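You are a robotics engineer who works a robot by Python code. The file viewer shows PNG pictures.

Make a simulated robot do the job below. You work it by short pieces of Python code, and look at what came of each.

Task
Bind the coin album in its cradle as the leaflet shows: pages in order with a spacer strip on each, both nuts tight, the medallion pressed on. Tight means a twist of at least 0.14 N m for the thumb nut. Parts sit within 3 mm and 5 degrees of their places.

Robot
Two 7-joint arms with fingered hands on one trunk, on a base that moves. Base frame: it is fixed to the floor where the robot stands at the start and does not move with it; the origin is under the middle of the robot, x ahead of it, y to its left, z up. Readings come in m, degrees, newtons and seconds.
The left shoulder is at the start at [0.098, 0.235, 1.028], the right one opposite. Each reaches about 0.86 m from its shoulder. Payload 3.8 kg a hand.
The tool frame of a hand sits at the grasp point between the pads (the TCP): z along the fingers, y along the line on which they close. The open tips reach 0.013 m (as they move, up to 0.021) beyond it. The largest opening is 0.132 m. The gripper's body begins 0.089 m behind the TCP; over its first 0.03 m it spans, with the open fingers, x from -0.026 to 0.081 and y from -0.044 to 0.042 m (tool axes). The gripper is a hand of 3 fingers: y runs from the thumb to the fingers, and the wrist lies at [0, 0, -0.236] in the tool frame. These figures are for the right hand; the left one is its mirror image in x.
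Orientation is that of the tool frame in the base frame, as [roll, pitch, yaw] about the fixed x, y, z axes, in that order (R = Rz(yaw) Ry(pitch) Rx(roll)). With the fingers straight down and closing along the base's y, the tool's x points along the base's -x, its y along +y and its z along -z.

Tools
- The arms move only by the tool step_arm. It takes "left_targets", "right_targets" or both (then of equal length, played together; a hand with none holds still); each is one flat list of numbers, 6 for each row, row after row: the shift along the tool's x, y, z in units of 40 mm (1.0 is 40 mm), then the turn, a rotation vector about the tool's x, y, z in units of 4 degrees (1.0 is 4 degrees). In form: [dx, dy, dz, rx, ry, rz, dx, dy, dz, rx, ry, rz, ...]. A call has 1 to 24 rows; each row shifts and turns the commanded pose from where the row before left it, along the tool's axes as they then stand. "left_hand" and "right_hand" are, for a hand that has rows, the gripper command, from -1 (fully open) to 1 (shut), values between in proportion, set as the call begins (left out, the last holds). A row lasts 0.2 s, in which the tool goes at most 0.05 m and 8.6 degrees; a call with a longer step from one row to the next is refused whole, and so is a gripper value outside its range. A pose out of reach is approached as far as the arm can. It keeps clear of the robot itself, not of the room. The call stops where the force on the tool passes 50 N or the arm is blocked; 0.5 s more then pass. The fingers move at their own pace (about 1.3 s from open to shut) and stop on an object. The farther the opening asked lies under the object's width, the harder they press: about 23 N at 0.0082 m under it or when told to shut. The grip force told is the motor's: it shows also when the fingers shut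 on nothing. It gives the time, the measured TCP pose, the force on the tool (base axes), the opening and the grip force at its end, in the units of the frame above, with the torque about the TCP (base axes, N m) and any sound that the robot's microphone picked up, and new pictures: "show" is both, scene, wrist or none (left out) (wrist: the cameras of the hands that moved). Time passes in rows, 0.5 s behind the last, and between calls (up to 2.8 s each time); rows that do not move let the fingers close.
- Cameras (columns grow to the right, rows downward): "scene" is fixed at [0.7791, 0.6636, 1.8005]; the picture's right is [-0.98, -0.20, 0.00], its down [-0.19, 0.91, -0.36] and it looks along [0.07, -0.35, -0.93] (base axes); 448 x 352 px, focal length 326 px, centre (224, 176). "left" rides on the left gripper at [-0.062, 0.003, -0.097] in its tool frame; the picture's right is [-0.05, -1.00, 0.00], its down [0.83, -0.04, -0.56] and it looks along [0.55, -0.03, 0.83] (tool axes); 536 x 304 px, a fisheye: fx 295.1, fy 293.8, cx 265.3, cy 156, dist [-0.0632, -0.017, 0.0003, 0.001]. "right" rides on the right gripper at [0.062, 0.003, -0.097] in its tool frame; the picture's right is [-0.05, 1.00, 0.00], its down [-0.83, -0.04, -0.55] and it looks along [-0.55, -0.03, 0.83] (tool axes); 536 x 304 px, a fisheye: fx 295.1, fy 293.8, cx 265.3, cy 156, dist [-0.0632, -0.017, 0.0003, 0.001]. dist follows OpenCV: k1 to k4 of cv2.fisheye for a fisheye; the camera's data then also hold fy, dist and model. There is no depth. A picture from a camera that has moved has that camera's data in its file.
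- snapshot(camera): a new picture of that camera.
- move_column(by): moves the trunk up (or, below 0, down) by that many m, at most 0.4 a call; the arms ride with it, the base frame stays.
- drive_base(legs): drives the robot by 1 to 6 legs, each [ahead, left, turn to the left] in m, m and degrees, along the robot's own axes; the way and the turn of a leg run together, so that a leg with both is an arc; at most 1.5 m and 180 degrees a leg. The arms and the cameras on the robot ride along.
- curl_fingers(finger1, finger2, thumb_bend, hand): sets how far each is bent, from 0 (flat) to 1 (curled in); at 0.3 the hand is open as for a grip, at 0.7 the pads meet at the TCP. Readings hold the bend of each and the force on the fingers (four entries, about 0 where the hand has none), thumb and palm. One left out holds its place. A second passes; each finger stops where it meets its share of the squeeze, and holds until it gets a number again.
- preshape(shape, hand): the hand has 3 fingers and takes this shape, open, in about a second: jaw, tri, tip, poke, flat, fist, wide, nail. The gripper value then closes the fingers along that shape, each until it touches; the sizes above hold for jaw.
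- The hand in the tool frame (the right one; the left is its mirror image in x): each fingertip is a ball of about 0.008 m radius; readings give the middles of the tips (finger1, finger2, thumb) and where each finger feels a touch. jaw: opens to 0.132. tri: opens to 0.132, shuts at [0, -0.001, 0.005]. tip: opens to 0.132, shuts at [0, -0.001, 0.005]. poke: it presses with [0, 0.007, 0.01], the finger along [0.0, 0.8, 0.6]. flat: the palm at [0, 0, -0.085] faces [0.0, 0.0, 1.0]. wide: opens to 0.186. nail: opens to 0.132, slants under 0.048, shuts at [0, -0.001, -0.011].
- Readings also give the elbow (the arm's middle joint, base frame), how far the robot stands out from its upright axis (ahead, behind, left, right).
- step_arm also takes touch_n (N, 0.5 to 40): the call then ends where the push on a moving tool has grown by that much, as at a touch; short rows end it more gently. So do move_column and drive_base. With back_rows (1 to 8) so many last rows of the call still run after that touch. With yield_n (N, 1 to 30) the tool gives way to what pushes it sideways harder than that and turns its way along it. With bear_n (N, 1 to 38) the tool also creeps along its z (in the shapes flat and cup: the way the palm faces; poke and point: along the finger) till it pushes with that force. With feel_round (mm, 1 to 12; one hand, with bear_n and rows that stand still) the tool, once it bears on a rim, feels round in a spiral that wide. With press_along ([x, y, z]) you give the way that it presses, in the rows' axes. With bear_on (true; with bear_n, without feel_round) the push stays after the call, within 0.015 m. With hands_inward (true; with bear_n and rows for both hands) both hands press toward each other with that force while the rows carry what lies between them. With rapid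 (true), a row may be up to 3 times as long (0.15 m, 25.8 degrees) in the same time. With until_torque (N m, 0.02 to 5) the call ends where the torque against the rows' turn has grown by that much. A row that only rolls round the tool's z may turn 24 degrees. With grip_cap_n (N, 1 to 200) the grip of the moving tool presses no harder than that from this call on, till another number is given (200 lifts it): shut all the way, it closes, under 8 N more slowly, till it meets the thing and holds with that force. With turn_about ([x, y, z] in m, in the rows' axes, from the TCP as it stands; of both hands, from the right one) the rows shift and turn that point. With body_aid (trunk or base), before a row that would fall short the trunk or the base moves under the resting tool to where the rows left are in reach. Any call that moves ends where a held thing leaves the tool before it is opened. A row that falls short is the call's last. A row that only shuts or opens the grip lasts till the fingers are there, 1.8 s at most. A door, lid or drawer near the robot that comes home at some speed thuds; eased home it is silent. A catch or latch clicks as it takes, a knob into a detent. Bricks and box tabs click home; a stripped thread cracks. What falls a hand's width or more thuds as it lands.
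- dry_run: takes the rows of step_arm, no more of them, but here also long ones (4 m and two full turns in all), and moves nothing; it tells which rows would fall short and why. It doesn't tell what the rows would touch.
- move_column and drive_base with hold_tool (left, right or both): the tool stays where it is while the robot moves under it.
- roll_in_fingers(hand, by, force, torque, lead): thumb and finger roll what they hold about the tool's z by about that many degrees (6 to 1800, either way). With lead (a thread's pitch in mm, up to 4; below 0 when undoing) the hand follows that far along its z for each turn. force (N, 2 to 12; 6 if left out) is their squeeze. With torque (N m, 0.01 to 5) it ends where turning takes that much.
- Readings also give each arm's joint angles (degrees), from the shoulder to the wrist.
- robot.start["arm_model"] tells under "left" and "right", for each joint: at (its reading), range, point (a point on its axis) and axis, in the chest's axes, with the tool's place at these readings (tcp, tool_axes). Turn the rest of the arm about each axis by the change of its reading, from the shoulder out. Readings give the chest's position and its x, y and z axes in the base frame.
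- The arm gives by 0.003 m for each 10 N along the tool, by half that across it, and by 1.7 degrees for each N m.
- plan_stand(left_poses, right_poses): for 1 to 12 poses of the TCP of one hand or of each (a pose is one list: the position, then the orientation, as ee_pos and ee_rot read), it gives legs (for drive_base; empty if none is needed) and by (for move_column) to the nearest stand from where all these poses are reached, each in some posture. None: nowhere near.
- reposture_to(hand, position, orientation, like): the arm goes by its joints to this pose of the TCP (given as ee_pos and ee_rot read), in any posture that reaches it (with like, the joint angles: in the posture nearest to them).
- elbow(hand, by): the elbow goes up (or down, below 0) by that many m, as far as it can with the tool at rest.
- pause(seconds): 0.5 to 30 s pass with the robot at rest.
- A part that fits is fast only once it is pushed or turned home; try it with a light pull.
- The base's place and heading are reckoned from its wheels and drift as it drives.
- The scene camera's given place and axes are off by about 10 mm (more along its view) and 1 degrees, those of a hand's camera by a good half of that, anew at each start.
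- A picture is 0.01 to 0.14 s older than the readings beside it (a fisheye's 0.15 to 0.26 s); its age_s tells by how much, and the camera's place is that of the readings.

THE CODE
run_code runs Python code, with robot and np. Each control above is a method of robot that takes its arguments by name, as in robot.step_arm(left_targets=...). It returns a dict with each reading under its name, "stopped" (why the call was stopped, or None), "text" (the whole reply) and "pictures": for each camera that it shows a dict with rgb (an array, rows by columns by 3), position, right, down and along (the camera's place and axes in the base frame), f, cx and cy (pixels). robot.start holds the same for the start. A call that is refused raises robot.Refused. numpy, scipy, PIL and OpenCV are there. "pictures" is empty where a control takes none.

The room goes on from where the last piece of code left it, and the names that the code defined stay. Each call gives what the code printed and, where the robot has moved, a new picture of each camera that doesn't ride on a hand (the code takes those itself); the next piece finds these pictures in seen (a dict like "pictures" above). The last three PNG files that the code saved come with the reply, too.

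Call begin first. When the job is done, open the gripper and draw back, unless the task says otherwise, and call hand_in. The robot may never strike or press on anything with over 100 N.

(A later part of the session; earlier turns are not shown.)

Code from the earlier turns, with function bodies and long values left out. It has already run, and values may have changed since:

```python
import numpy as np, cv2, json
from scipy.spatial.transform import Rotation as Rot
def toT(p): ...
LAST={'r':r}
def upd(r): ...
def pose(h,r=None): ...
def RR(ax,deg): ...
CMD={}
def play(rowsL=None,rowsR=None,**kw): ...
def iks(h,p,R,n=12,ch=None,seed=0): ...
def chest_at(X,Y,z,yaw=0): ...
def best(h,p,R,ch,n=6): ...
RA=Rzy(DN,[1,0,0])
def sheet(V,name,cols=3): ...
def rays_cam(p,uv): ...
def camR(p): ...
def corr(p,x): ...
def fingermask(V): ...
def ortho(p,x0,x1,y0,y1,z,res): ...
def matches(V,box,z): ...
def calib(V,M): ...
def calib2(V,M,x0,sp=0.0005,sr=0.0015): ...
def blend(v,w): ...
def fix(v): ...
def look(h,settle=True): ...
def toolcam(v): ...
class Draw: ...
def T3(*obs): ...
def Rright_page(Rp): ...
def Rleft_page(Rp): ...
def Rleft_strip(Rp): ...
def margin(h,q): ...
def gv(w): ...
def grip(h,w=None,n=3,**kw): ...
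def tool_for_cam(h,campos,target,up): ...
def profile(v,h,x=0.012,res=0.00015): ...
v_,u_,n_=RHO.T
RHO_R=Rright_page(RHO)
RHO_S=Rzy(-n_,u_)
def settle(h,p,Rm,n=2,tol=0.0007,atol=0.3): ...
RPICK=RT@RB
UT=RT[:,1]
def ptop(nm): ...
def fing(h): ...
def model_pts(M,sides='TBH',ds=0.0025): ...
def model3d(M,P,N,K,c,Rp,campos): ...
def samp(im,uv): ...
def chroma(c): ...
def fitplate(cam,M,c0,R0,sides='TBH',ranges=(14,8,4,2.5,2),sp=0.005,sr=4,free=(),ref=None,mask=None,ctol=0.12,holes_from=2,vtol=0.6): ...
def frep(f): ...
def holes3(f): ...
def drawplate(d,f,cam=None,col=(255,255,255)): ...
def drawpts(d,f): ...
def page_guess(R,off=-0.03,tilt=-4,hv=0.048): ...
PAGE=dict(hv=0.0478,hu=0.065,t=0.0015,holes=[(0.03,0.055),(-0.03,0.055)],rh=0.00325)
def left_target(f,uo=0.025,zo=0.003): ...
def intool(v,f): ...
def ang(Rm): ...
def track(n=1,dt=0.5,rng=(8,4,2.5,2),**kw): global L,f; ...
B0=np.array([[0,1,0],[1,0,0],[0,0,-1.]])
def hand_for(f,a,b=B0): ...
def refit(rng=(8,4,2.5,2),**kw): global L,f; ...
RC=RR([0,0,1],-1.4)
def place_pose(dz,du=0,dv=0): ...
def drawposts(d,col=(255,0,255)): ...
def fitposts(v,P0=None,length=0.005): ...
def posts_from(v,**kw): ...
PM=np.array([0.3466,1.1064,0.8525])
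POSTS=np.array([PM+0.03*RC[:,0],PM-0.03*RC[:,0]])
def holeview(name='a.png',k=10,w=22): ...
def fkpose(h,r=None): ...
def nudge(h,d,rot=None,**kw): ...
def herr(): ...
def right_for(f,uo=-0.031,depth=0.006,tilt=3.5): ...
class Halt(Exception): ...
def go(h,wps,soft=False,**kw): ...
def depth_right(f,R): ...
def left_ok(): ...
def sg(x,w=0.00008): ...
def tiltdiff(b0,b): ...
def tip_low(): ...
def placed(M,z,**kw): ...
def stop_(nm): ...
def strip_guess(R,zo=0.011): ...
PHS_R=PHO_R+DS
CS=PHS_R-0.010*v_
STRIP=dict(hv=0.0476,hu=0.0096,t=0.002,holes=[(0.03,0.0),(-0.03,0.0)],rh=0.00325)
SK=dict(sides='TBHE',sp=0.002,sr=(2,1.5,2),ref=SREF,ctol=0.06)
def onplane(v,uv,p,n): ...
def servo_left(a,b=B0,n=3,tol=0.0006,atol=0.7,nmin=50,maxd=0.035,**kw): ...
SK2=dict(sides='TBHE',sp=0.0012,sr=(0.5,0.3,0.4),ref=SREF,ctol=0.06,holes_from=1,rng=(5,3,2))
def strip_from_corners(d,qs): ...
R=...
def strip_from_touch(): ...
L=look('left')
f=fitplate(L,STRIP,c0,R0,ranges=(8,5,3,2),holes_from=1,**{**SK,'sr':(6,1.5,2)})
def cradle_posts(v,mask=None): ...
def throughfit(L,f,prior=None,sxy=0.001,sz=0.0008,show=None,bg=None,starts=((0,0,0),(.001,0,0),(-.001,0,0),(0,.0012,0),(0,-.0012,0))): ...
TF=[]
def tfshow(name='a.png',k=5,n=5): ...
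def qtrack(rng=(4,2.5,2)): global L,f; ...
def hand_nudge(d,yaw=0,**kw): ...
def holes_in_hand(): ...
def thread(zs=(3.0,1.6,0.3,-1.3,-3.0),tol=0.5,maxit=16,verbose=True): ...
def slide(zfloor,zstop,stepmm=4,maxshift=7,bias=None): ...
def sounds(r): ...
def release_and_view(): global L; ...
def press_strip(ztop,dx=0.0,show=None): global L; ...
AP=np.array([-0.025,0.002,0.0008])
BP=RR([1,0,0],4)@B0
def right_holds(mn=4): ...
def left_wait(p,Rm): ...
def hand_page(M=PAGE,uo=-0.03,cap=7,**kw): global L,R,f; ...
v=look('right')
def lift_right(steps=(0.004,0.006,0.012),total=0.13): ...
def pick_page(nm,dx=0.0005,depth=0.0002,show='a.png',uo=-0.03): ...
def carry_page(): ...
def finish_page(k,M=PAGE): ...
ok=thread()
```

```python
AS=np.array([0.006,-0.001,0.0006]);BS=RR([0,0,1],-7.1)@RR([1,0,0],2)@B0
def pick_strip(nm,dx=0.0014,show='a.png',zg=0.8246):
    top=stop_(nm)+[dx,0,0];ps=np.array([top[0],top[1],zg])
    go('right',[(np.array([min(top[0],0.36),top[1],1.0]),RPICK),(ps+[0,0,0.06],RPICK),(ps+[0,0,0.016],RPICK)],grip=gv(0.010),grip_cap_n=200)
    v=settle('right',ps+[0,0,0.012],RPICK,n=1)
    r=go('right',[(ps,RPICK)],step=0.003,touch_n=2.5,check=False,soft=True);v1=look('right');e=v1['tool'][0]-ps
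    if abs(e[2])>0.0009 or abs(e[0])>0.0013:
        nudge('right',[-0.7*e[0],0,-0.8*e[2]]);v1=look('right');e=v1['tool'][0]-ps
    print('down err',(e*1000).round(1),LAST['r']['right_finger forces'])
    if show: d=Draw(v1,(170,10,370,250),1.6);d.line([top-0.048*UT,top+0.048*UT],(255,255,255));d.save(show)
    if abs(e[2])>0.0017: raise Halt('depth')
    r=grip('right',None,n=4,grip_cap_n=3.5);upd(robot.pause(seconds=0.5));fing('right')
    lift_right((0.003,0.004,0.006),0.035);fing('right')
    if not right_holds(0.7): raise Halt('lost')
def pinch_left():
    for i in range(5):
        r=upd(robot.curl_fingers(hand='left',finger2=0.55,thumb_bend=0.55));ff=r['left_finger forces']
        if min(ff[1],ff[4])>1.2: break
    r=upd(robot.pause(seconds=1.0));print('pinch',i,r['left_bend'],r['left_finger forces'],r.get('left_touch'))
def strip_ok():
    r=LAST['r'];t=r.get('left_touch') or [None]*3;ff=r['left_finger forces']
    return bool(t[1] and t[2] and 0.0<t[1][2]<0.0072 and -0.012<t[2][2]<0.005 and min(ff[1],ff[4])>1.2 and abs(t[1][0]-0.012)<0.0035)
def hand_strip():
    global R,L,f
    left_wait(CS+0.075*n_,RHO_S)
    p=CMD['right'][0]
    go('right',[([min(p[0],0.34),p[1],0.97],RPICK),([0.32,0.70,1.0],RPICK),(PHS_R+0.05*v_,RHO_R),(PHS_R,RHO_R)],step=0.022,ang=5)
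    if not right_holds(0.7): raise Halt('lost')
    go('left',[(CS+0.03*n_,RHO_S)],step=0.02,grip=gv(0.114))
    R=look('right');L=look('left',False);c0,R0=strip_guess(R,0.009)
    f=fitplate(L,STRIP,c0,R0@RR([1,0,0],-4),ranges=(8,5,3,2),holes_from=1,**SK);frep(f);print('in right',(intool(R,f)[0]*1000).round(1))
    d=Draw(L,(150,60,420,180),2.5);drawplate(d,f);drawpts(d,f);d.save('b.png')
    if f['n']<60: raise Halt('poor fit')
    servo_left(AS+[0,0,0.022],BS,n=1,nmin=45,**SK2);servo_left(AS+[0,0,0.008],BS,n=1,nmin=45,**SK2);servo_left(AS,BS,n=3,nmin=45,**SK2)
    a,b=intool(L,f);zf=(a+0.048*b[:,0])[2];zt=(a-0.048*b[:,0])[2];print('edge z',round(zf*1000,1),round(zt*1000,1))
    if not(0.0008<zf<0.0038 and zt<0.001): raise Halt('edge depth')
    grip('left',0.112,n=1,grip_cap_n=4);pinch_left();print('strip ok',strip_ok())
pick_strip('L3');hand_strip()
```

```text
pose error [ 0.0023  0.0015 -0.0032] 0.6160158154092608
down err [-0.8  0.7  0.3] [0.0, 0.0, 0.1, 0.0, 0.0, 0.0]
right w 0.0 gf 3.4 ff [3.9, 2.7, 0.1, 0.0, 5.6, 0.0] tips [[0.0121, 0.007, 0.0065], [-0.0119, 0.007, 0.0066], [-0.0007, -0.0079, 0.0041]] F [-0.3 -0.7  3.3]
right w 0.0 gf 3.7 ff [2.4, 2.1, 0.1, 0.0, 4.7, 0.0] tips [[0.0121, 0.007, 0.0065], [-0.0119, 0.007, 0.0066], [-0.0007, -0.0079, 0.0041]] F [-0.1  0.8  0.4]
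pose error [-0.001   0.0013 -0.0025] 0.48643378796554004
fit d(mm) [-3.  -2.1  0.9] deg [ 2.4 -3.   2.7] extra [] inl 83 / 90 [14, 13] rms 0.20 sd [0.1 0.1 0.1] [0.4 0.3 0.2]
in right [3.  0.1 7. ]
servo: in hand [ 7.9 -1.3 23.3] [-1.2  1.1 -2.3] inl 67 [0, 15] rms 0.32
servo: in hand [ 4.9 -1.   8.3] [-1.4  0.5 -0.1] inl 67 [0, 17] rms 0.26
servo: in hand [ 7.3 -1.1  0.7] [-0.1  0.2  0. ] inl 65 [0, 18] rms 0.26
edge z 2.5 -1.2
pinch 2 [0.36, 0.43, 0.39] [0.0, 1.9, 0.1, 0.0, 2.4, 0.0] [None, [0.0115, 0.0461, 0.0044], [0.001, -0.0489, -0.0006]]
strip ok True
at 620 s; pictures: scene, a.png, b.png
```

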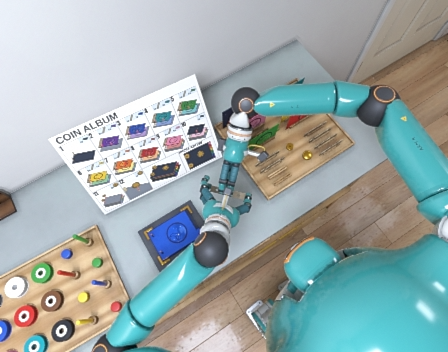

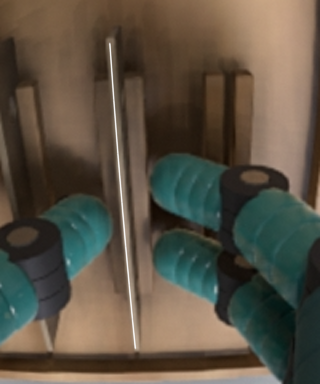

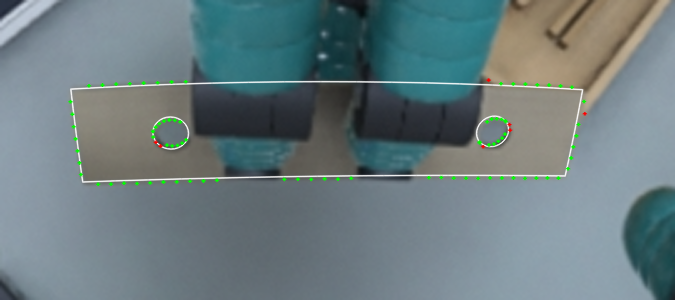

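```python
SP={k:v for k,v in SK.items() if k in('sides','ref','ctol')}
def carry_strip():
    global L,f
    assert strip_ok()
    grip('right',0.009,n=4);upd(robot.pause(seconds=1.0));print('alone',LAST['r']['left_finger forces'],LAST['r'].get('left_touch'))
    if not strip_ok(): raise Halt('pinch shifted')
    grip('right',0.028,n=3,grip_cap_n=200)
    go('right',[(CMD['right'][0]+0.05*v_,None),([0.40,0.62,1.05],RPICK)],step=0.025)
    a,b=intool(L,f);L=look('left');c0,R0=strip_from_touch();P,Rm=L['tool'];c1=P+Rm@a;c0=c0+R0[:,1]*((c1-c0)@R0[:,1])
    f=fitplate(L,STRIP,c0,R0,ranges=(8,5,3,2),holes_from=1,**{**SK,'sr':(5,1.5,2)});a,b=intool(L,f);print('in hand',(a*1000).round(1),ang(b),f['n'])
    if f['n']<80: raise Halt('poor fit')
    CMD['left']=L['tool'];p1,R1=place_pose(0.07,-0.04);p2,_=place_pose(0.02,-0.012)
    go('left',[(p1,R1),(p2,R1)],step=0.018,ang=3);qtrack((8,5,3,2))
    CMD['left']=L['tool'];pt,Rt=place_pose(0.0055,-0.0035);go('left',[(pt+[-0.0003,0,0],Rt)],step=0.005);a,b=qtrack();print('over posts',(a*1000).round(1),ang(b),f['n'],(herr().mean(0)*1000).round(1))
    if f['n']<70: raise Halt('poor fit')
def finish_strip(k):
    zmid=0.8144+0.0035*(k-1)
    slide(0.8158,zmid+0.001,stepmm=5,maxshift=5)
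    if herr()[:,2].max()>-0.003: raise Halt('not engaged')
    release_and_view();g=placed(STRIP,zmid,**SP);print('expected z %.4f'%zmid);Draw(L,(150,100,400,220),3).save('b.png')
    return g
carry_strip();ok=thread(verbose=False);tfshow(k=4)
if ok: g=finish_strip(2)
```

```text
alone [0.0, 2.1, 0.0, 0.0, 2.2, 0.0] [None, [0.0108, 0.0465, 0.0033], [0.0009, -0.0487, -0.0001]]
in hand [ 7.5 -1.2  0.9] [-0.5  0.3  6. ] 106
over posts [ 7.3 -1.1  0.9] [0.7 1.1 6.7] 102 [ 0.8 -3.8  5.9]
3 e [ 0.3 -0.  -0.4] dy -0.3 shift [0.1 0.1] c119
4 e [-0.4  0.5 -2.7] dy -0.1 shift [-0.  0.] c174
e [-0.6  0.7 -8.7] shift [0.3 0.6] tip 0.8263 n95
e [ -1.    0.5 -13.5] shift [0.1 0.1] tip 0.8212 n103
e [  0.5   0.5 -18.7] shift [ 0.1 -0.1] tip 0.8158 n93
sounds []
pose error [-0.0007 -0.0026 -0.0015] 0.300116231228181
placed: holes [[-0.3, -0.7], [-0.3, 0.0]] z [0.8186 0.8185] rot [-3.6 -0.1 -0.7] inl 84 / 84
expected z 0.8179
at 653 s; pictures: scene, a.png, b.png
```

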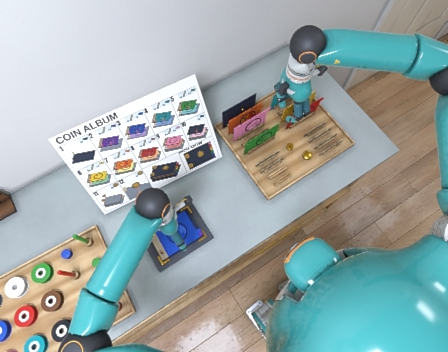

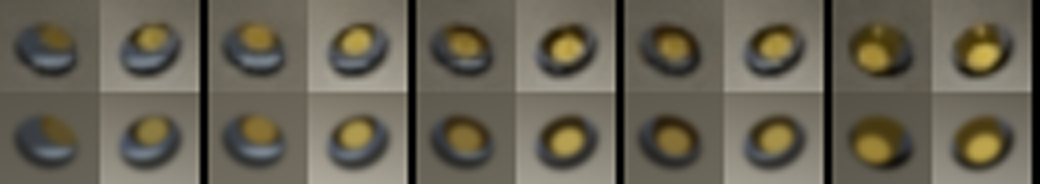

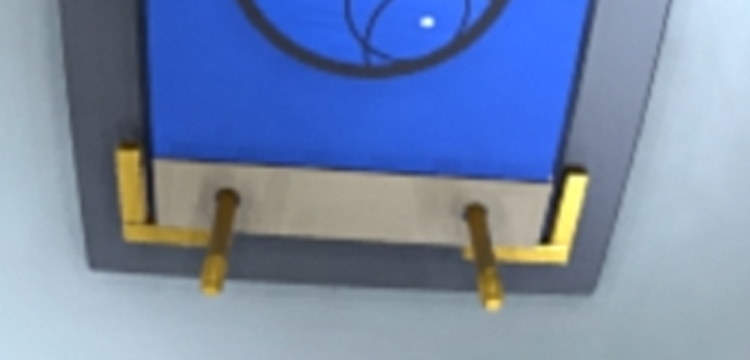

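```python
pick_page('teal',depth=0.002);hand_page()
d=Draw(L,None,1.4);drawplate(d,f);drawpts(d,f);d.save('b.png')
```

```text
down err [ 0.2  0.4 -2.3] [0.0, 0.0, 0.0, 0.0, 0.0, 0.1]
fit d(mm) [ 5.  -0.5 -0.9] deg [-1.2 -0.8  0.6] extra [] inl 142 / 149 [20, 20] rms 0.23 sd [0.1 0.1 0.1] [0.2 0.2 0.1]
right depth [10.8, 11.5, 10.3]
servo: in hand [-24.    2.2  20.5] [ 0.2 -0.3 -0. ] inl 142 [13, 20] rms 0.27
servo: in hand [-25.3   2.6   1.1] [-0.3 -0.2 -0.1] inl 145 [12, 18] rms 0.27
edge z 4.5 -1.9
in hand [-26.7   0.7   0.1] [0.2 4.8 1.9] inl 126 [10, 18] w 0.0911 ff [3.1, 4.2, 0.0, 0.1, 6.3, 0.0] touch z [0.0044, 0.0051, -0.0025]
left ok True
at 690 s; pictures: scene, a.png, b.png
```

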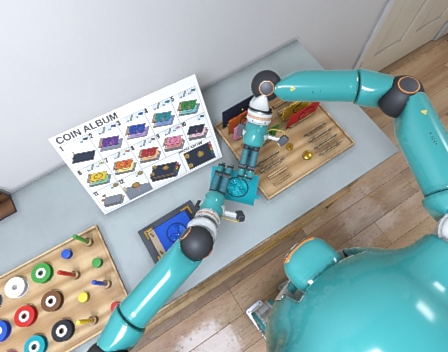

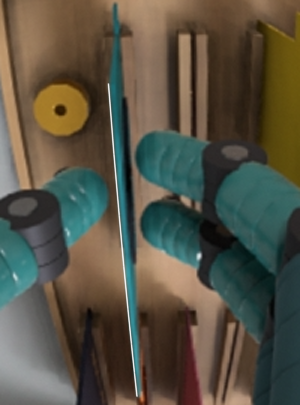

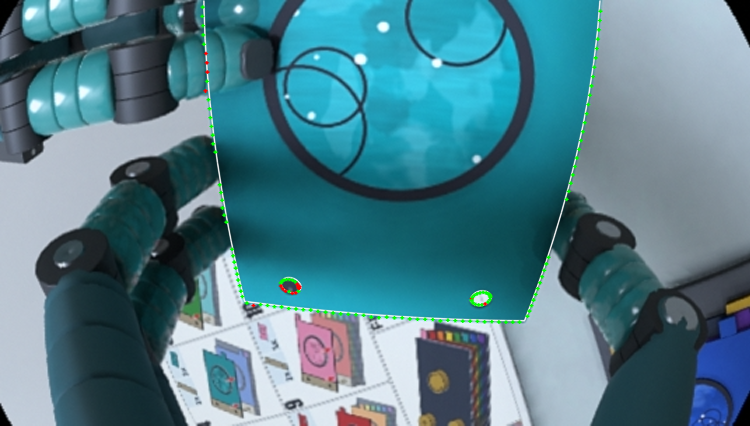

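```python
carry_page();ok=thread(verbose=False);tfshow(k=3,n=4)
if ok: finish_page(3)
```

```text
in hand [-26.7   0.4   0.8] [2.  4.9 1.9] inl 122 [10, 17] w 0.0909 ff [2.7, 4.0, 0.1, 0.0, 6.6, 0.1] touch z [0.0042, 0.0052, -0.0031]
pose error [-0.0022 -0.0003 -0.0021] 0.41256419636746794
over posts [-26.8   0.3   2.1] [5.4 4.8 1.7] 141 [-1.3 -4.5  6.8]
3 e [ 0.2 -0.4 -1.5] dy -0.2 shift [-0.3 -0.3] c121
4 e [-0.6  0.4 -2.8] dy -0.1 shift [-0.3 -0.3] c182
e [-0.2  0.4 -8.3] shift [-0. -0.] tip 0.8253 n126
e [  0.2   0.4 -14.2] shift [-0.1 -0.1] tip 0.8194 n119
e [  0.4  -0.6 -16.7] shift [-2.5 -2. ] tip 0.8146 n120
e [ -0.3   0.2 -19.4] shift [-4.4 -3.4] tip 0.8103 n123
sounds []
pose error [-0.0032  0.0014  0.001 ] 0.6163563051804454
placed: holes [[-0.4, -1.5], [-0.4, -1.4]] z [0.8195 0.8196] rot [-0.1  0.1 -0.1] inl 131 / 131
expected z 0.8195
at 727 s; pictures: scene, a.png, b.png
```

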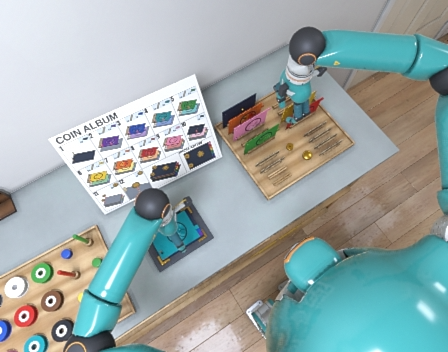

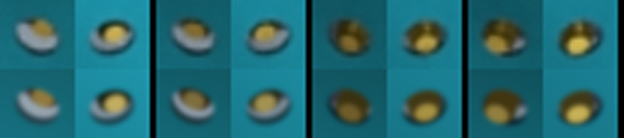

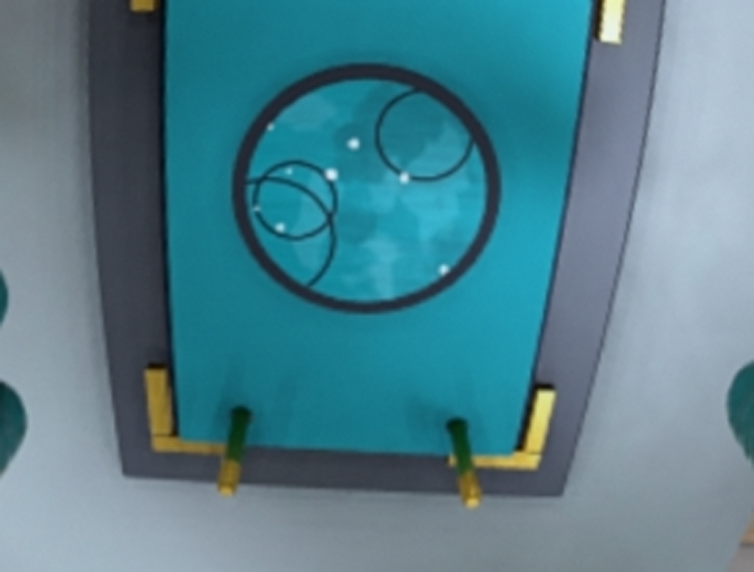

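```python
pick_strip('L2',show=None);hand_strip()
carry_strip();ok=thread(verbose=False);tfshow(k=3,n=4)
if ok: g=finish_strip(3)
```

```text
down err [ 0.3 -0.2  1.4] [0.1, 0.0, 0.1, 0.0, 0.0, 0.0]
right w 0.0001 gf 3.6 ff [2.9, 2.6, 0.0, 0.0, 3.2, 0.0] tips [[0.012, 0.008, 0.0057], [-0.0117, 0.0082, 0.0058], [0.0006, -0.0078, 0.0041]] F [-1.8  0.5  1.3]
right w 0.0001 gf 3.6 ff [2.1, 2.2, 0.0, 0.0, 4.2, 0.0] tips [[0.0118, 0.0079, 0.0059], [-0.0119, 0.0074, 0.0045], [0.0006, -0.0078, 0.0041]] F [ 0.3  0.3 -0.6]
fit d(mm) [-1.4 -1.1  2.8] deg [1.7 0.9 0.5] extra [] inl 85 / 92 [15, 19] rms 0.30 sd [0.1 0.1 0.1] [0.4 0.3 0.2]
in right [1.4 1.9 8.1]
servo: in hand [ 6.1 -1.4 23.4] [-0.3  0.1 -0.4] inl 80 [8, 18] rms 0.28
servo: in hand [ 5.2 -2.2  8.1] [-0.6  0.2  0.4] inl 75 [6, 17] rms 0.27
servo: in hand [ 6.2 -0.   0.2] [ 0.   0.5 -0.2] inl 68 [0, 18] rms 0.26
edge z 2.3 -1.9
pinch 1 [0.36, 0.42, 0.39] [0.1, 1.9, 0.0, 0.0, 4.1, 0.0] [None, [0.011, 0.0476, 0.0034], [0.0008, -0.0468, -0.0006]]
strip ok True
alone [0.0, 2.7, 0.0, 0.1, 2.7, 0.0] [None, [0.0112, 0.0493, 0.0028], [0.0012, -0.0457, -0.0006]]
pose error [-0.0011 -0.0007 -0.0032] 0.2998835205649896
in hand [ 6.   1.7 -0. ] [ 0.9 -0.3  5.1] 106
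over posts [6.3 2.4 0.5] [4.4 2.  6.7] 103 [ 0.4 -2.9  6.5]
pose error [-0.0024  0.0015 -0.0011] 0.32071697853313885
pose error [-0.0025  0.0016 -0.0013] 0.11636864161698292
3 e [ 0.3  0.5 -1.5] dy -0.0 shift [-0.2 -0.1] c130
4 e [-0.1 -0.4 -2.7] dy 0.0 shift [-0.2 -0.2] c221
e [ 1.3  0.5 -8. ] shift [ 0.2 -0.3] tip 0.8261 n96
e [  0.3  -0.8 -13.2] shift [ 0.1 -0.2] tip 0.8209 n84
e [ -0.7   1.2 -18.2] shift [0. 0.] tip 0.8160 n85
sounds []
placed: holes [[-1.0, -2.9], [-1.0, -3.0]] z [0.8254 0.8248] rot [-5.5 -0.6  0. ] inl 77 / 84
expected z 0.8214
at 796 s; pictures: scene, a.png, b.png
```

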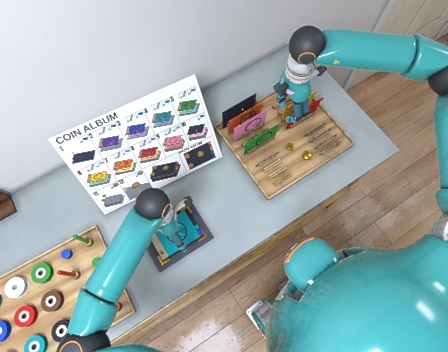

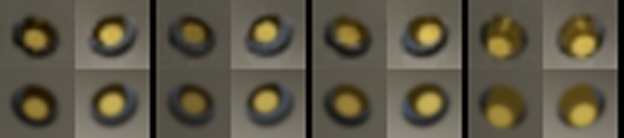

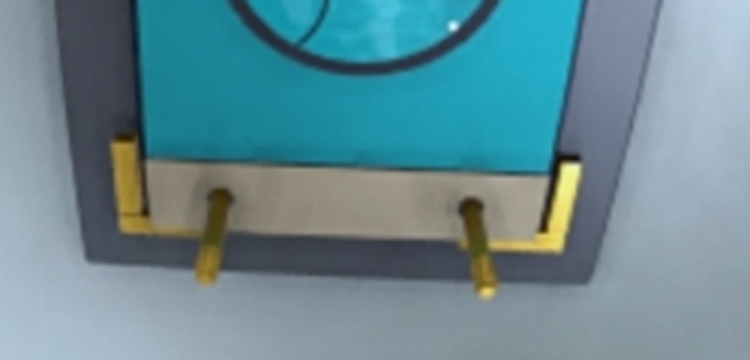

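```python
def placed(M,z,**kw):
    g=fitplate(L,M,np.array([PM[0],PM[1],z])-M['holes'][0][1]*RC[:,1],RC,ranges=(6,4,2.5,2),sp=0.003,sr=(0.3,2,2) if M['hu']<0.02 else 2,holes_from=9,**kw)
    hh=holes3(g);o=L['position'];zz=[(o+(h-o)*(p[1]-o[1])/(h[1]-o[1]))[2] for h,p in zip(hh,POSTS)]
    print('placed: holes',((hh-POSTS)[:,:2]*1000).round(1).tolist(),'z',hh[:,2].round(4),'z if on posts',np.round(zz,4),'rot',np.degrees(Rot.from_matrix(RC.T@g['R']).as_rotvec()).round(1),'inl',g['n'],'/',g['tot']);g['zz']=np.array(zz);return g
g=placed(STRIP,0.8214,**SP);assert abs(g['zz']-0.8214).max()<0.002
pick_page('green',depth=0.001,show=None);hand_page()
carry_page();ok=thread(verbose=False);tfshow(k=3,n=4)
if ok: finish_page(4)
```

```text
placed: holes [[0.2, 0.5], [0.2, -0.1]] z [0.8207 0.8211] z if on posts [0.8214 0.8209] rot [-0.5  0.4  0.6] inl 76 / 84
down err [-1.5 -0.4 -1.5] [0.0, 0.0, 0.0, 0.0, 0.0, 0.0]
fit d(mm) [ 3.5 -1.4  0.7] deg [ 1.7 -0.5  1.4] extra [] inl 145 / 145 [20, 20] rms 0.24 sd [0.1 0.1 0.1] [0.2 0.2 0.1]
right depth [9.3, 8.3, 9.1]
servo: in hand [-24.5   2.7  21.4] [-0.2  0.3  0.2] inl 142 [13, 20] rms 0.24
servo: in hand [-24.7   1.    0.7] [-0.2  0.2  0. ] inl 145 [18, 19] rms 0.23
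edge z 4.3 -2.7
in hand [-25.8  -0.1  -0.3] [0.3 5.1 1.4] inl 130 [19, 20] w 0.0893 ff [3.6, 4.2, 0.0, 0.1, 7.2, 0.0] touch z [0.0053, 0.0038, -0.0044]
left ok True
in hand [-25.9  -0.3  -0.2] [0.7 5.2 1.4] inl 130 [20, 17] w 0.0894 ff [3.4, 4.1, 0.0, 0.0, 7.4, 0.0] touch z [0.0051, 0.0042, -0.0042]
over posts [-26.   -0.3  -0. ] [1.5 5.5 1.4] 139 [-1.8 -6.4  6.6]
3 e [ 0.2  0.8 -1.5] dy 0.7 shift [ 0.1 -0. ] c146
4 e [ 0.2 -1.  -2.7] dy 0.5 shift [-0.1 -0.4] c121
e [-0.   0.7 -7.7] shift [-0.   0.3] tip 0.8236 n128
e [ -1.1  -0.8 -12.1] shift [-0.5 -0.2] tip 0.8188 n125
e [ -2.4 -11.4  -9.9] shift [-8.5 -6.6] tip 0.8142 n47
sounds []
placed: holes [[0.5, -0.6], [0.5, -0.5]] z [0.8231 0.8231] z if on posts [0.8222 0.8223] rot [ 0.1 -0.1 -0.1] inl 129 / 133
expected z 0.8230
at 866 s; pictures: scene, a.png, b.png
```

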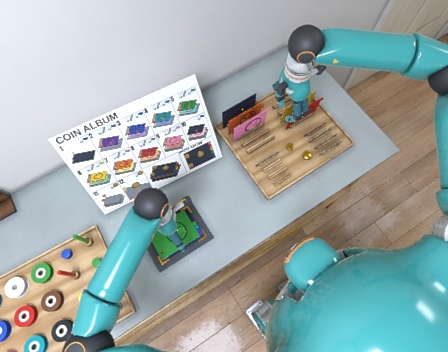

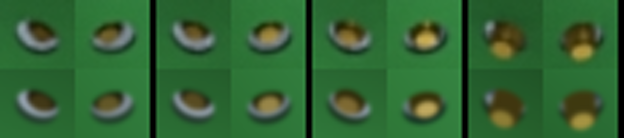

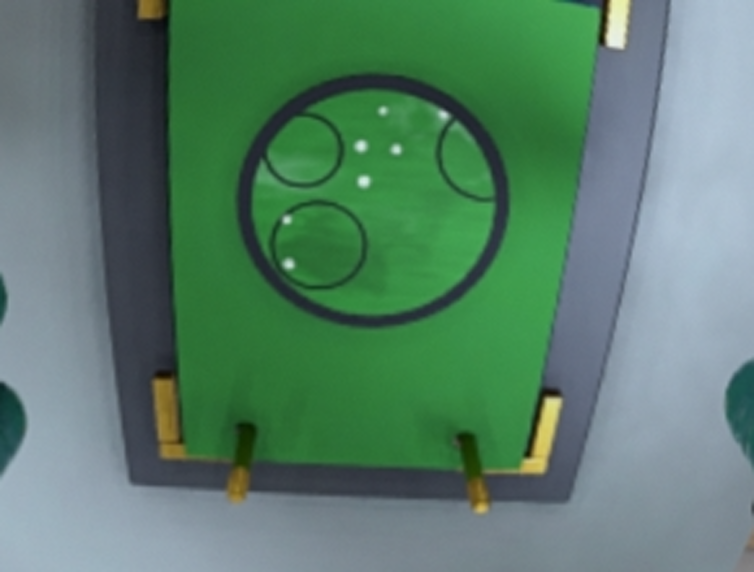

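```python
pick_strip('L1',show=None);hand_strip()
carry_strip();ok=thread(verbose=False);tfshow(k=3,n=4)
if ok: g=finish_strip(4)
```

```text
down err [ 0.2  1.4 -0.6] [0.1, 0.0, 0.0, 0.0, 0.0, 0.0]
right w 0.0001 gf 4.1 ff [3.3, 2.2, 0.0, 0.1, 2.9, 0.1] tips [[0.0118, 0.0082, 0.0057], [-0.0123, 0.0092, 0.0051], [0.0002, -0.0069, 0.0047]] F [-1.6  0.9  2.9]
pose error [-0.0001  0.0011 -0.0029] 0.22360677504512527
right w 0.0001 gf 3.3 ff [1.6, 1.5, 0.0, 0.0, 3.0, 0.0] tips [[0.0119, 0.008, 0.0044], [-0.0123, 0.0092, 0.0051], [0.0002, -0.0069, 0.0047]] F [0.3 0.1 0.2]
fit d(mm) [-2.6 -2.   2.8] deg [ 2.5  0.7 -0.7] extra [] inl 83 / 91 [13, 16] rms 0.31 sd [0.1 0.1 0.2] [0.4 0.4 0.2]
in right [2.6 2.  7.2]
servo: in hand [ 6.3 -1.3 23.7] [-0.  -0.4  0.6] inl 78 [4, 18] rms 0.32
servo: in hand [ 5.8 -0.6  8.7] [-0.2  0.   0.3] inl 63 [0, 18] rms 0.27
servo: in hand [ 6.3 -1.3  0.9] [-0.1 -0.   0.2] inl 57 [0, 17] rms 0.25
edge z 2.5 -0.8
pinch 1 [0.36, 0.43, 0.39] [0.0, 1.9, 0.0, 0.0, 4.2, 0.0] [None, [0.0116, 0.0472, 0.0034], [0.0002, -0.0476, 0.002]]
strip ok True
alone [0.0, 2.6, 0.0, 0.0, 2.7, 0.1] [None, [0.0112, 0.0492, 0.0017], [0.0008, -0.0467, 0.0022]]
in hand [6.5 0.9 1. ] [ 1.  -2.   5.3] 109
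over posts [6.2 1.2 0.8] [ 3.2 -0.3  6.6] 99 [-0.1 -4.9  6.7]
3 e [-0.1 -0.4 -1.3] dy -0.2 shift [-0.   0.1] c168
4 e [ 0.2  0.2 -3. ] dy -0.2 shift [0.2 0.2] c195
STOPPED stopped in row 3 (left hand): the held thing left the tool; the commanded pose is now the measured one
e [ 0.6  0.2 -8.8] shift [ 0.1 -0. ] tip 0.8258 n96
e [ -0.4   0.4 -12.9] shift [-0.2  0.4] tip 0.8217 n94
e [  1.2  -0.1 -11.3] shift [-6.6 -2.5] tip 0.8182 n96
sounds []
placed: holes [[2.8, 4.3], [2.8, 4.5]] z [0.8172 0.8168] z if on posts [0.8232 0.8231] rot [-0.2 -0.4 -0.3] inl 77 / 77
expected z 0.8249
at 936 s; pictures: scene, a.png, b.png
```

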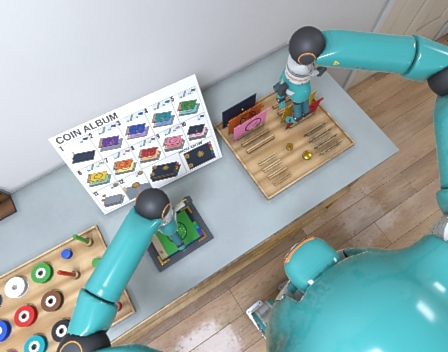

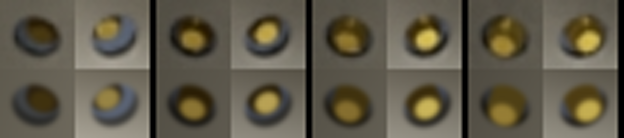

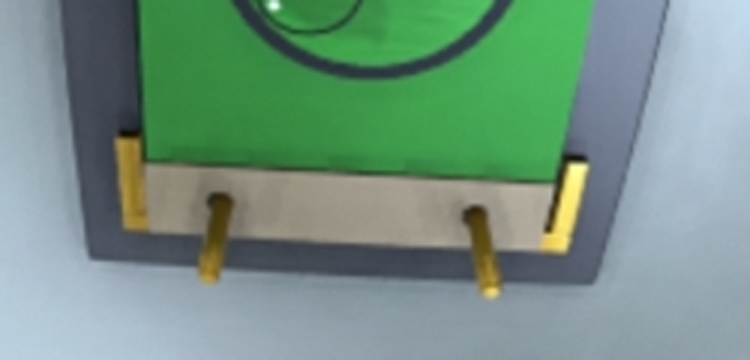

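```python
AS=np.array([0.006,-0.001,0.0001]);BS=RR([0,0,1],-7.1)@RR([1,0,0],3)@B0
pick_page('yellow',depth=0.0,show=None);hand_page()
carry_page();ok=thread(verbose=False);tfshow(k=3,n=4)
if ok: finish_page(5)
```

```text
STOPPED stopped in row 5 (right hand): the force on the tool changed by as much as was asked; the commanded pose now lies on the row's line, as far along as the tool got
down err [-2.1 -0.6 -0. ] [0.9, 0.1, 0.0, 0.0, 0.0, 0.0]
fit d(mm) [ 1.2 -1.2 -0.1] deg [-0.7  0.8 -0.1] extra [] inl 143 / 144 [20, 20] rms 0.19 sd [0.1 0.1 0.1] [0.2 0.2 0.1]
right depth [7.0, 6.5, 6.5]
servo: in hand [-24.6   2.8  20.7] [ 0.1 -0.1 -0. ] inl 139 [13, 20] rms 0.25
servo: in hand [-24.4   1.5   1. ] [ 0.1  0.2 -0. ] inl 142 [14, 20] rms 0.23
edge z 4.5 -2.5
in hand [-26.1  -0.    0. ] [0.7 5.  1.7] inl 130 [16, 19] w 0.09 ff [4.0, 3.8, 0.0, 0.0, 6.5, 0.1] touch z [0.0052, 0.005, -0.0035]
left ok True
in hand [-26.   -0.5   0.3] [1.7 5.1 1.5] inl 137 [17, 20] w 0.0895 ff [3.5, 3.6, 0.0, 0.0, 7.1, 0.1] touch z [0.0045, 0.004, -0.0047]
pose error [ 0.0018 -0.0023  0.0007] 0.30011623122818615
over posts [-26.1  -0.6   1.5] [5.2 5.  1.3] 148 [ 0.1 -2.8  7. ]
3 e [-0.6  0.3 -0.4] dy 0.6 shift [-0.3 -0.3] c160
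4 e [-0.3  0.  -3. ] dy -0.5 shift [-0.3 -0.2] c186
e [-0.4 -0.2 -7.7] shift [-0.1 -0. ] tip 0.8240 n132
e [  5.1   1.5 -10.2] shift [-2.5 -3.9] tip 0.8190 n9
sounds []
placed: holes [[0.5, -15.6], [0.5, -15.6]] z [0.8497 0.8498] z if on posts [0.8282 0.8287] rot [13.7  0.2 -0. ] inl 94 / 95
expected z 0.8265
at 1005 s; pictures: scene, a.png, b.png
```

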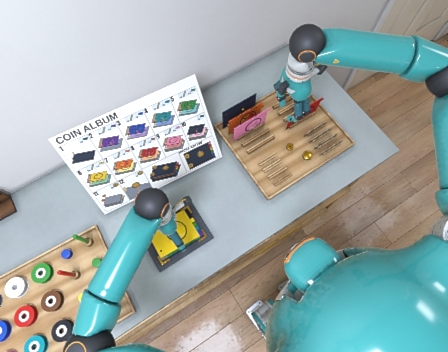

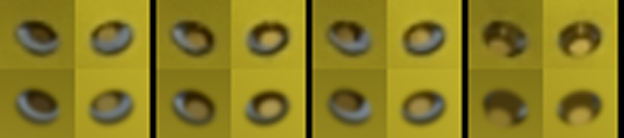

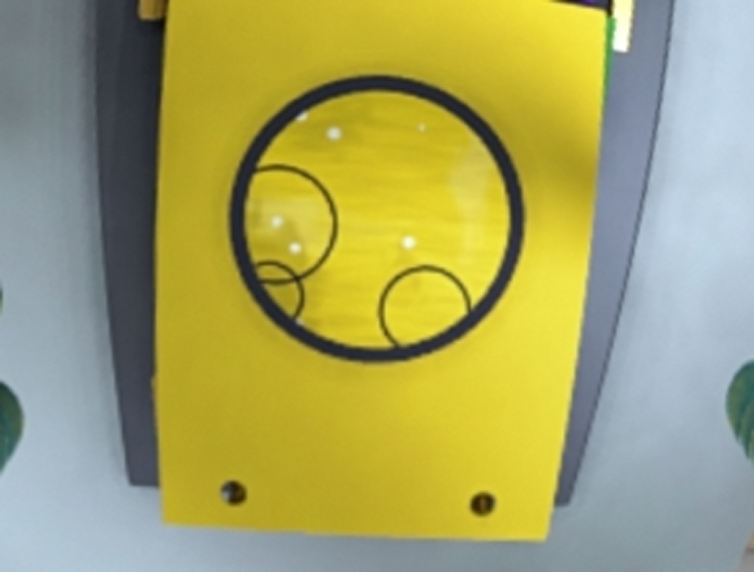

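```python
def fit_tilted(M,tilt=13,z=0.851,dy=-0.005):
    R0=RC@RR([1,0,0],tilt);c0=np.array([PM[0],PM[1]+dy,z])-M['holes'][0][1]*R0[:,1]
    g=fitplate(L,M,c0,R0,sides='TBHE',ranges=(25,14,8,4,2.5,2),sp=0.01,sr=6,holes_from=3);frep(g)
    print('holes',((holes3(g)-POSTS)*1000).round(1).tolist(),'rot',np.degrees(Rot.from_matrix(RC.T@g['R']).as_rotvec()).round(1));return g
g=fit_tilted(PAGE);d=Draw(L,(150,130,400,240),4);drawposts(d);drawplate(d,g);d.save('a.png')
go('left',[(np.array([0.345,1.14,0.93]),RC@RR([1,0,0],-20)@RA)]);L=look('left')
g=fitplate(L,PAGE,g['c'],g['R'],sides='TBHE',ranges=(8,4,2.5,2));frep(g);print('holes',((holes3(g)-POSTS)*1000).round(1).tolist())
d=Draw(L,(130,0,420,200),4);drawposts(d);d.save('b.png')
```

```text
fit d(mm) [0.7 1.7 0.6] deg [0.6 0.1 0. ] extra [] inl 169 / 177 [15, 17] rms 0.27 sd [0.  0.1 0.1] [0.1 0.2 0. ]
holes [[0.8, -3.6, -0.1], [0.8, -3.7, 0.1]] rot [13.6  0.1  0. ]
fit d(mm) [-0.7 -0.6 -0.1] deg [ 0.1  0.2 -0.1] extra [] inl 127 / 127 [20, 20] rms 0.19 sd [0.  0.1 0.3] [0.4 0.3 0.1]
holes [[0.1, -4.2, -0.4], [0.1, -4.2, -0.0]]
at 1006 s; pictures: scene, a.png, b.png
```

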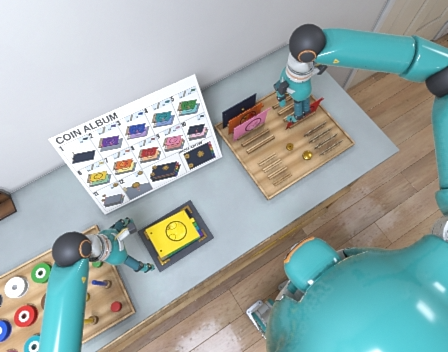

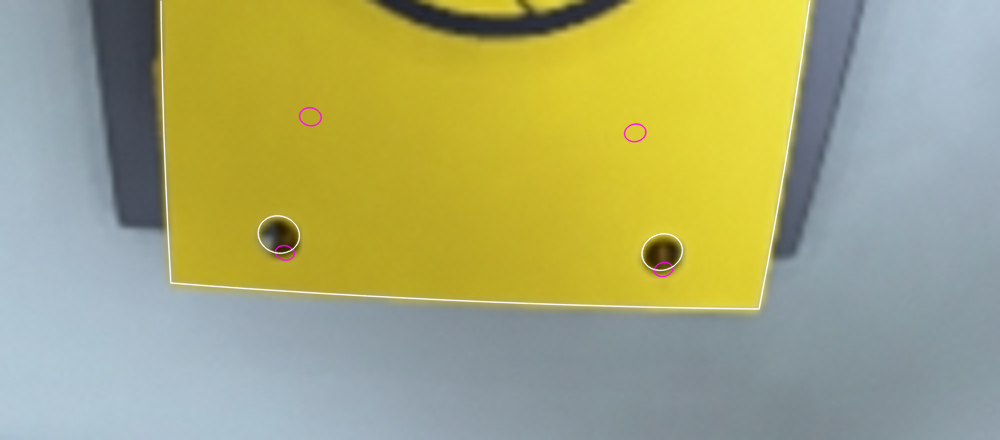

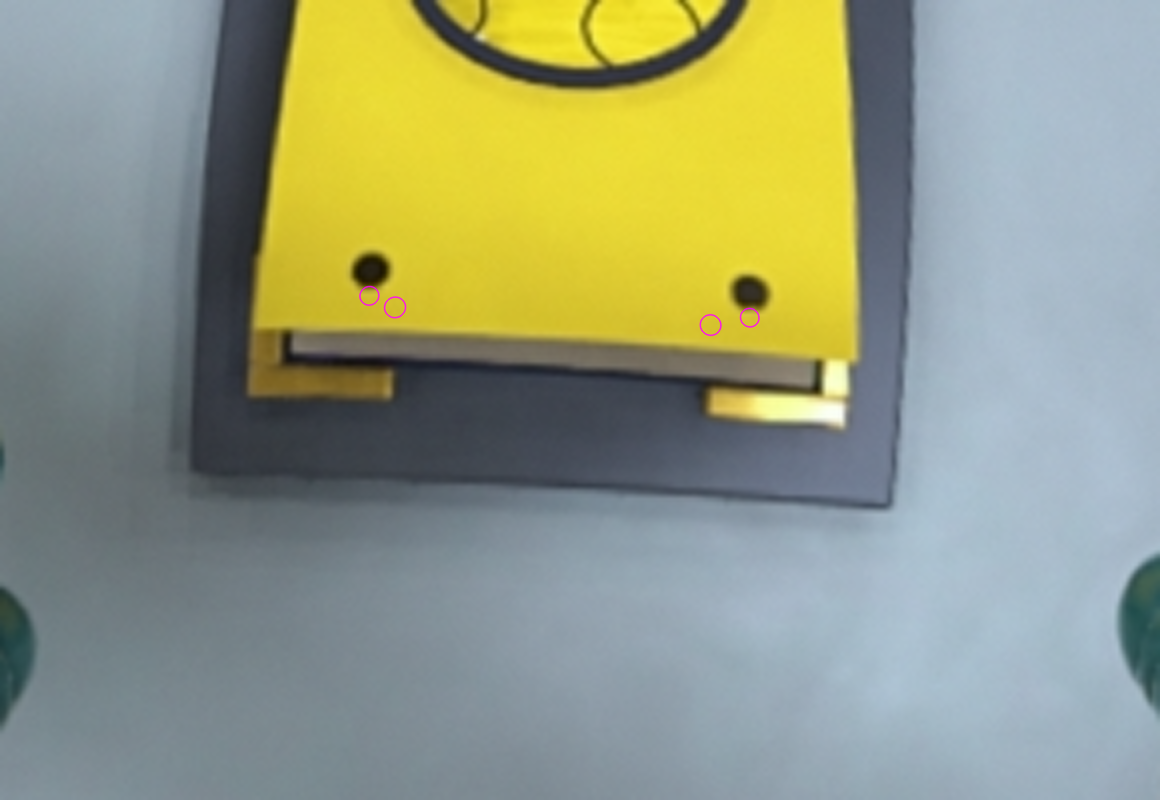

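```python
f=g;pt,Rt=hand_for(f,AP+[0,0,0.03],BP)
go('left',[(np.array([0.345,1.07,0.93]),RC@RA),(pt,Rt)],step=0.02,grip=gv(0.116));refit();frep(f)
servo_left(AP+[0,0,0.012],BP,n=1,nmin=80);grip('left',0.110,n=2);servo_left(AP,BP,n=4,nmin=80)
a,b=intool(L,f);zf=(a+0.025*b[:,1]+0.0478*b[:,0])[2];zt=(a+0.025*b[:,1]-0.0478*b[:,0])[2];print('edge z',round(zf*1000,1),round(zt*1000,1),'tip low',tip_low());fing('left')
assert 0.0028<zf<0.0056 and zt<0.001
r=grip('left',None,n=6,grip_cap_n=6);track(1,1.0);print('left ok',left_ok(),(herr()*1000).round(1))
```

```text
fit d(mm) [ 0.3  0.7 -0.2] deg [-0.4 -0.3 -0. ] extra [] inl 140 / 155 [15, 10] rms 0.22 sd [0.  0.1 0.1] [0.1 0.1 0. ]
servo: in hand [-25.4   1.6  12.3] [-0.  -0.2 -0. ] inl 141 [14, 12] rms 0.23
servo: in hand [-24.9   2.2   1.3] [ 0.3 -0.1 -0.2] inl 140 [14, 10] rms 0.21
edge z 4.4 -2.1 tip low 0.8272489334800804
left w 0.1085 gf 0.1 ff [0.0, 0.1, 0.0, 0.0, 0.0, 0.1] tips [[-0.0116, 0.0629, 0.0041], [0.0119, 0.0629, 0.0042], [0.0004, -0.0635, 0.0045]] F [ 0.  -1.1  0.7]
in hand [-24.7  -1.5   0.1] [0.3 5.  0.1] inl 144 [16, 19] w 0.0895 ff [3.7, 3.4, 0.1, 0.0, 6.9, 0.0] touch z [0.0047, 0.0051, -0.003]
left ok True [[-3.9 -2.9  0.3]
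 [-3.9 -3.5  1.2]]
at 1019 s; pictures: scene
```

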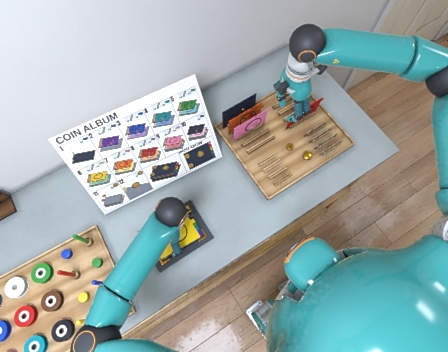

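```python
def slide(zfloor,zstop,stepmm=2.5,maxshift=1.3,maxdepth=0.013):
    h0=holes_in_hand();log=[]
    bias=throughfit(L,f,starts=((0,0,0),))[0].mean(0)-herr().mean(0);bias=np.clip(0.5*bias+0.5*np.array([.0004,0,0]),-.001,.001)
    for it in range(12):
        e=herr().mean(0)+bias;room=min(tip_low()-zfloor,PM[2]+e[2]-zstop,maxdepth+e[2])
        if room<0.001: break
        r=nudge('left',[-0.3*e[0],-0.3*e[1],-min(room,stepmm/1000)],step=0.002,touch_n=2.5,soft=True);qtrack((10,6,3,2));sh=(holes_in_hand()-h0)[:,2]*1000
        log.append('e %s shift %s n%d'%(((herr().mean(0)+bias)*1000).round(1),sh.round(1),f['n']))
        if f['n']<60: print('\n'.join(log));raise Halt('lost the part in the picture')
        if sh.min()<-maxshift or r['stopped']: break
    print('\n'.join(log[-2:]))
def finish_page(k,M=PAGE):
    zmid=0.8125+0.0035*(k-1)
    slide(0.8098,zmid+0.001)
    if herr()[:,2].max()>-0.003: raise Halt('not engaged')
    release_and_view();g=placed(M,zmid,sides='TBHE');print('expected z %.4f'%zmid);Draw(L,(130,0,420,220),2.2).save('b.png');return g
def finish_strip(k):
    zmid=0.8144+0.0035*(k-1)
    slide(0.8158,zmid+0.001,maxdepth=0.016)
    if herr()[:,2].max()>-0.003: raise Halt('not engaged')
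    release_and_view();g=placed(STRIP,zmid,**SP);print('expected z %.4f'%zmid);Draw(L,(150,100,400,220),3).save('b.png')
    return g
CMD['left']=L['tool'];nudge('left',[0,0,0.015],step=0.003);qtrack((10,6,3,2));CMD['left']=L['tool']
go('left',[place_pose(0.016,-0.008)],step=0.005,ang=2);qtrack((10,6,3,2));CMD['left']=L['tool']
pt,Rt=place_pose(0.006,-0.005);go('left',[(pt,Rt)],step=0.005);a,b=qtrack((6,4,2));print('over posts',(a*1000).round(1),ang(b),f['n'],(herr().mean(0)*1000).round(1))
ok=thread(verbose=False);tfshow(k=3,n=4)
if ok: g=finish_page(5)
```

```text
over posts [-24.7  -1.7   1.6] [ 3.8  4.8 -0.1] 142 [-1.  -6.6  5.5]
3 e [ 0.4 -0.3 -1.3] dy 0.2 shift [-0.2 -0.2] c177
4 e [ 0.1 -0.3 -3.2] dy 0.1 shift [-0.2 -0.3] c156
e [ -1.   -0.3 -10.4] shift [-0.2 -0.2] n132
e [ -0.2   0.5 -12.3] shift [-0.2 -0.2] n131
sounds []
pose error [-0.0002 -0.0024 -0.0033] 0.41231051330799806
placed: holes [[-1.7, 1.4], [-1.7, 1.0]] z [0.8253 0.8253] z if on posts [0.8272 0.8267] rot [-0.4 -0.   0.3] inl 143 / 144
expected z 0.8265
at 1048 s; pictures: scene, a.png, b.png
```

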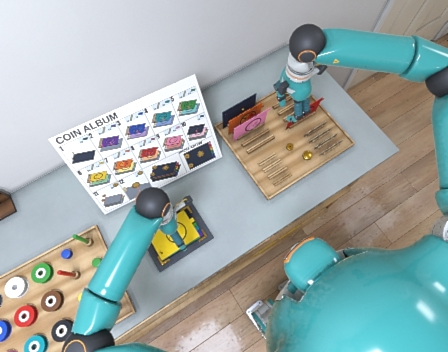

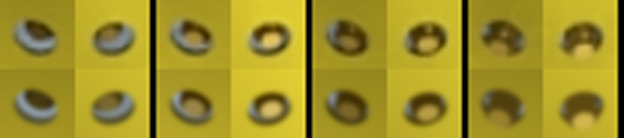

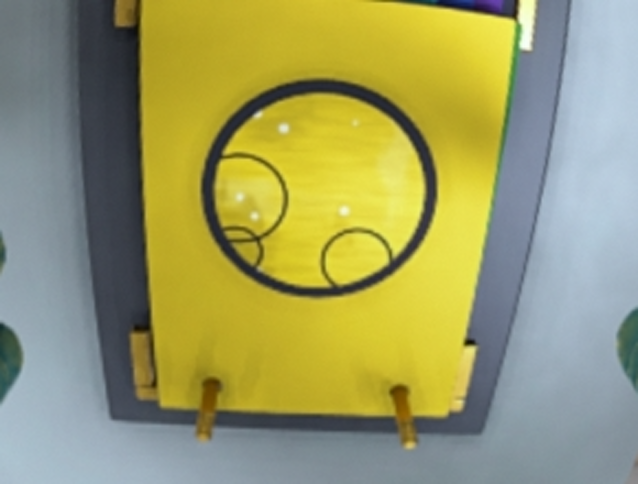

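```python
pick_strip('R4',dx=0.001,show='c.png');hand_strip()
carry_strip();ok=thread(verbose=False);TF.clear()
if ok: g=finish_strip(5)
```

```text
down err [ 0.  -0.1  0.3] [0.1, 0.0, 0.0, 0.0, 0.0, 0.0]
right w 0.0 gf 3.6 ff [3.1, 2.6, 0.1, 0.1, 2.7, 0.1] tips [[0.0117, 0.0068, 0.0055], [-0.012, 0.0084, 0.005], [0.0005, -0.0072, 0.0045]] F [-1.5  0.2  3.2]
right w 0.0 gf 3.2 ff [1.7, 1.4, 0.0, 0.1, 3.2, 0.0] tips [[0.0125, 0.0068, 0.0061], [-0.0129, 0.0078, 0.0056], [-0.0001, -0.0078, 0.0041]] F [-1.   0.3 -0.4]
fit d(mm) [-0.2 -1.8  0.6] deg [-0.4 -1.2  1.6] extra [] inl 82 / 89 [20, 8] rms 0.24 sd [0.1 0.1 0.1] [0.4 0.3 0.2]
in right [ 0.2 -0.3  7.3]
servo: in hand [ 6.1 -1.3 23. ] [-0.5 -0.5 -0.2] inl 78 [8, 17] rms 0.30
servo: in hand [ 6.  -0.9  7.6] [-0.7  0.1 -0.2] inl 70 [4, 16] rms 0.25
servo: in hand [ 6.2 -1.1 -0. ] [ 0.2 -0.1  0.1] inl 72 [2, 18] rms 0.27
edge z 2.4 -2.4
pinch 1 [0.36, 0.43, 0.39] [0.1, 2.0, 0.0, 0.1, 4.1, 0.0] [None, [0.0105, 0.0472, 0.0033], [0.0012, -0.0481, 0.0]]
strip ok True
alone [0.0, 2.8, 0.0, 0.1, 2.9, 0.1] [None, [0.0104, 0.0483, 0.0035], [0.0007, -0.0465, -0.0001]]
in hand [6.7 1.3 0.3] [1.8 2.  6.8] 97
over posts [ 6.2  1.3 -0.1] [4.  2.  6.7] 101 [-1.  -3.6  6.6]
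3 e [ 0.   0.2 -1.6] dy -0.0 shift [0.2 0.1] c124
4 e [ 0.   0.2 -2.5] dy 0.2 shift [0.4 0. ] c235
STOPPED stopped in row 1 (left hand): the force on the tool changed by as much as was asked; the commanded pose now lies on the row's line, as far along as the tool got
e [ -0.4   1.  -14.7] shift [-0.3 -0. ] n93
e [ -0.6  -0.8 -16.1] shift [0.4 1. ] n98
sounds []
placed: holes [[-0.5, -1.0], [-0.5, -1.6]] z [0.8287 0.8299] z if on posts [0.8273 0.8277] rot [0.1 1.1 0.6] inl 83 / 84
expected z 0.8284
at 1118 s; pictures: scene, c.png, b.png
```

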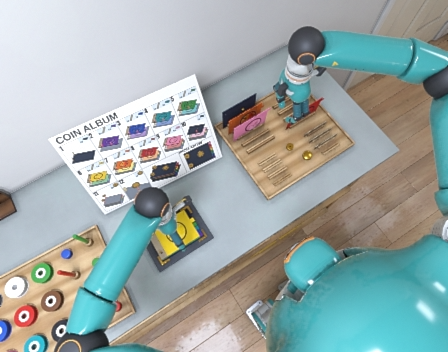

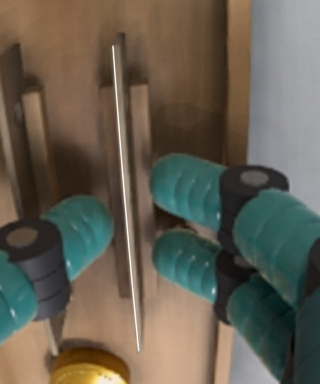

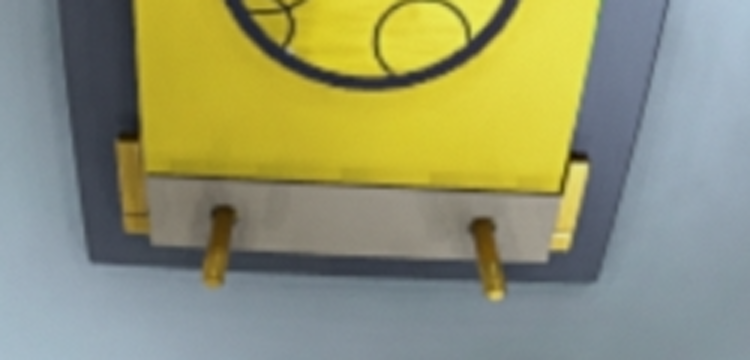

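```python
pick_page('orange',dx=0.0008,depth=0.0,show='c.png');hand_page()
```

```text
down err [-0.2  0.8  0.3] [0.0, 0.0, 0.1, 0.1, 0.0, 0.0]
fit d(mm) [ 1.3 -3.1 -2.3] deg [-1.1 -0.9  1.1] extra [] inl 143 / 143 [20, 20] rms 0.19 sd [0.1 0.1 0.1] [0.2 0.2 0.1]
right depth [7.3, 7.3, 6.7]
servo: in hand [-26.    1.9  20. ] [ 0.2 -0.5  0.1] inl 139 [14, 20] rms 0.24
servo: in hand [-24.8   1.8   0.4] [-0.6  0.1 -0.2] inl 137 [12, 19] rms 0.26
edge z 4.1 -2.8
in hand [-26.4   0.1  -0.4] [-0.4  5.1  1.9] inl 121 [15, 13] w 0.0896 ff [3.6, 4.3, 0.0, 0.0, 6.6, 0.0] touch z [0.0056, 0.0048, -0.0036]
left ok True
at 1151 s; pictures: scene, c.png
```

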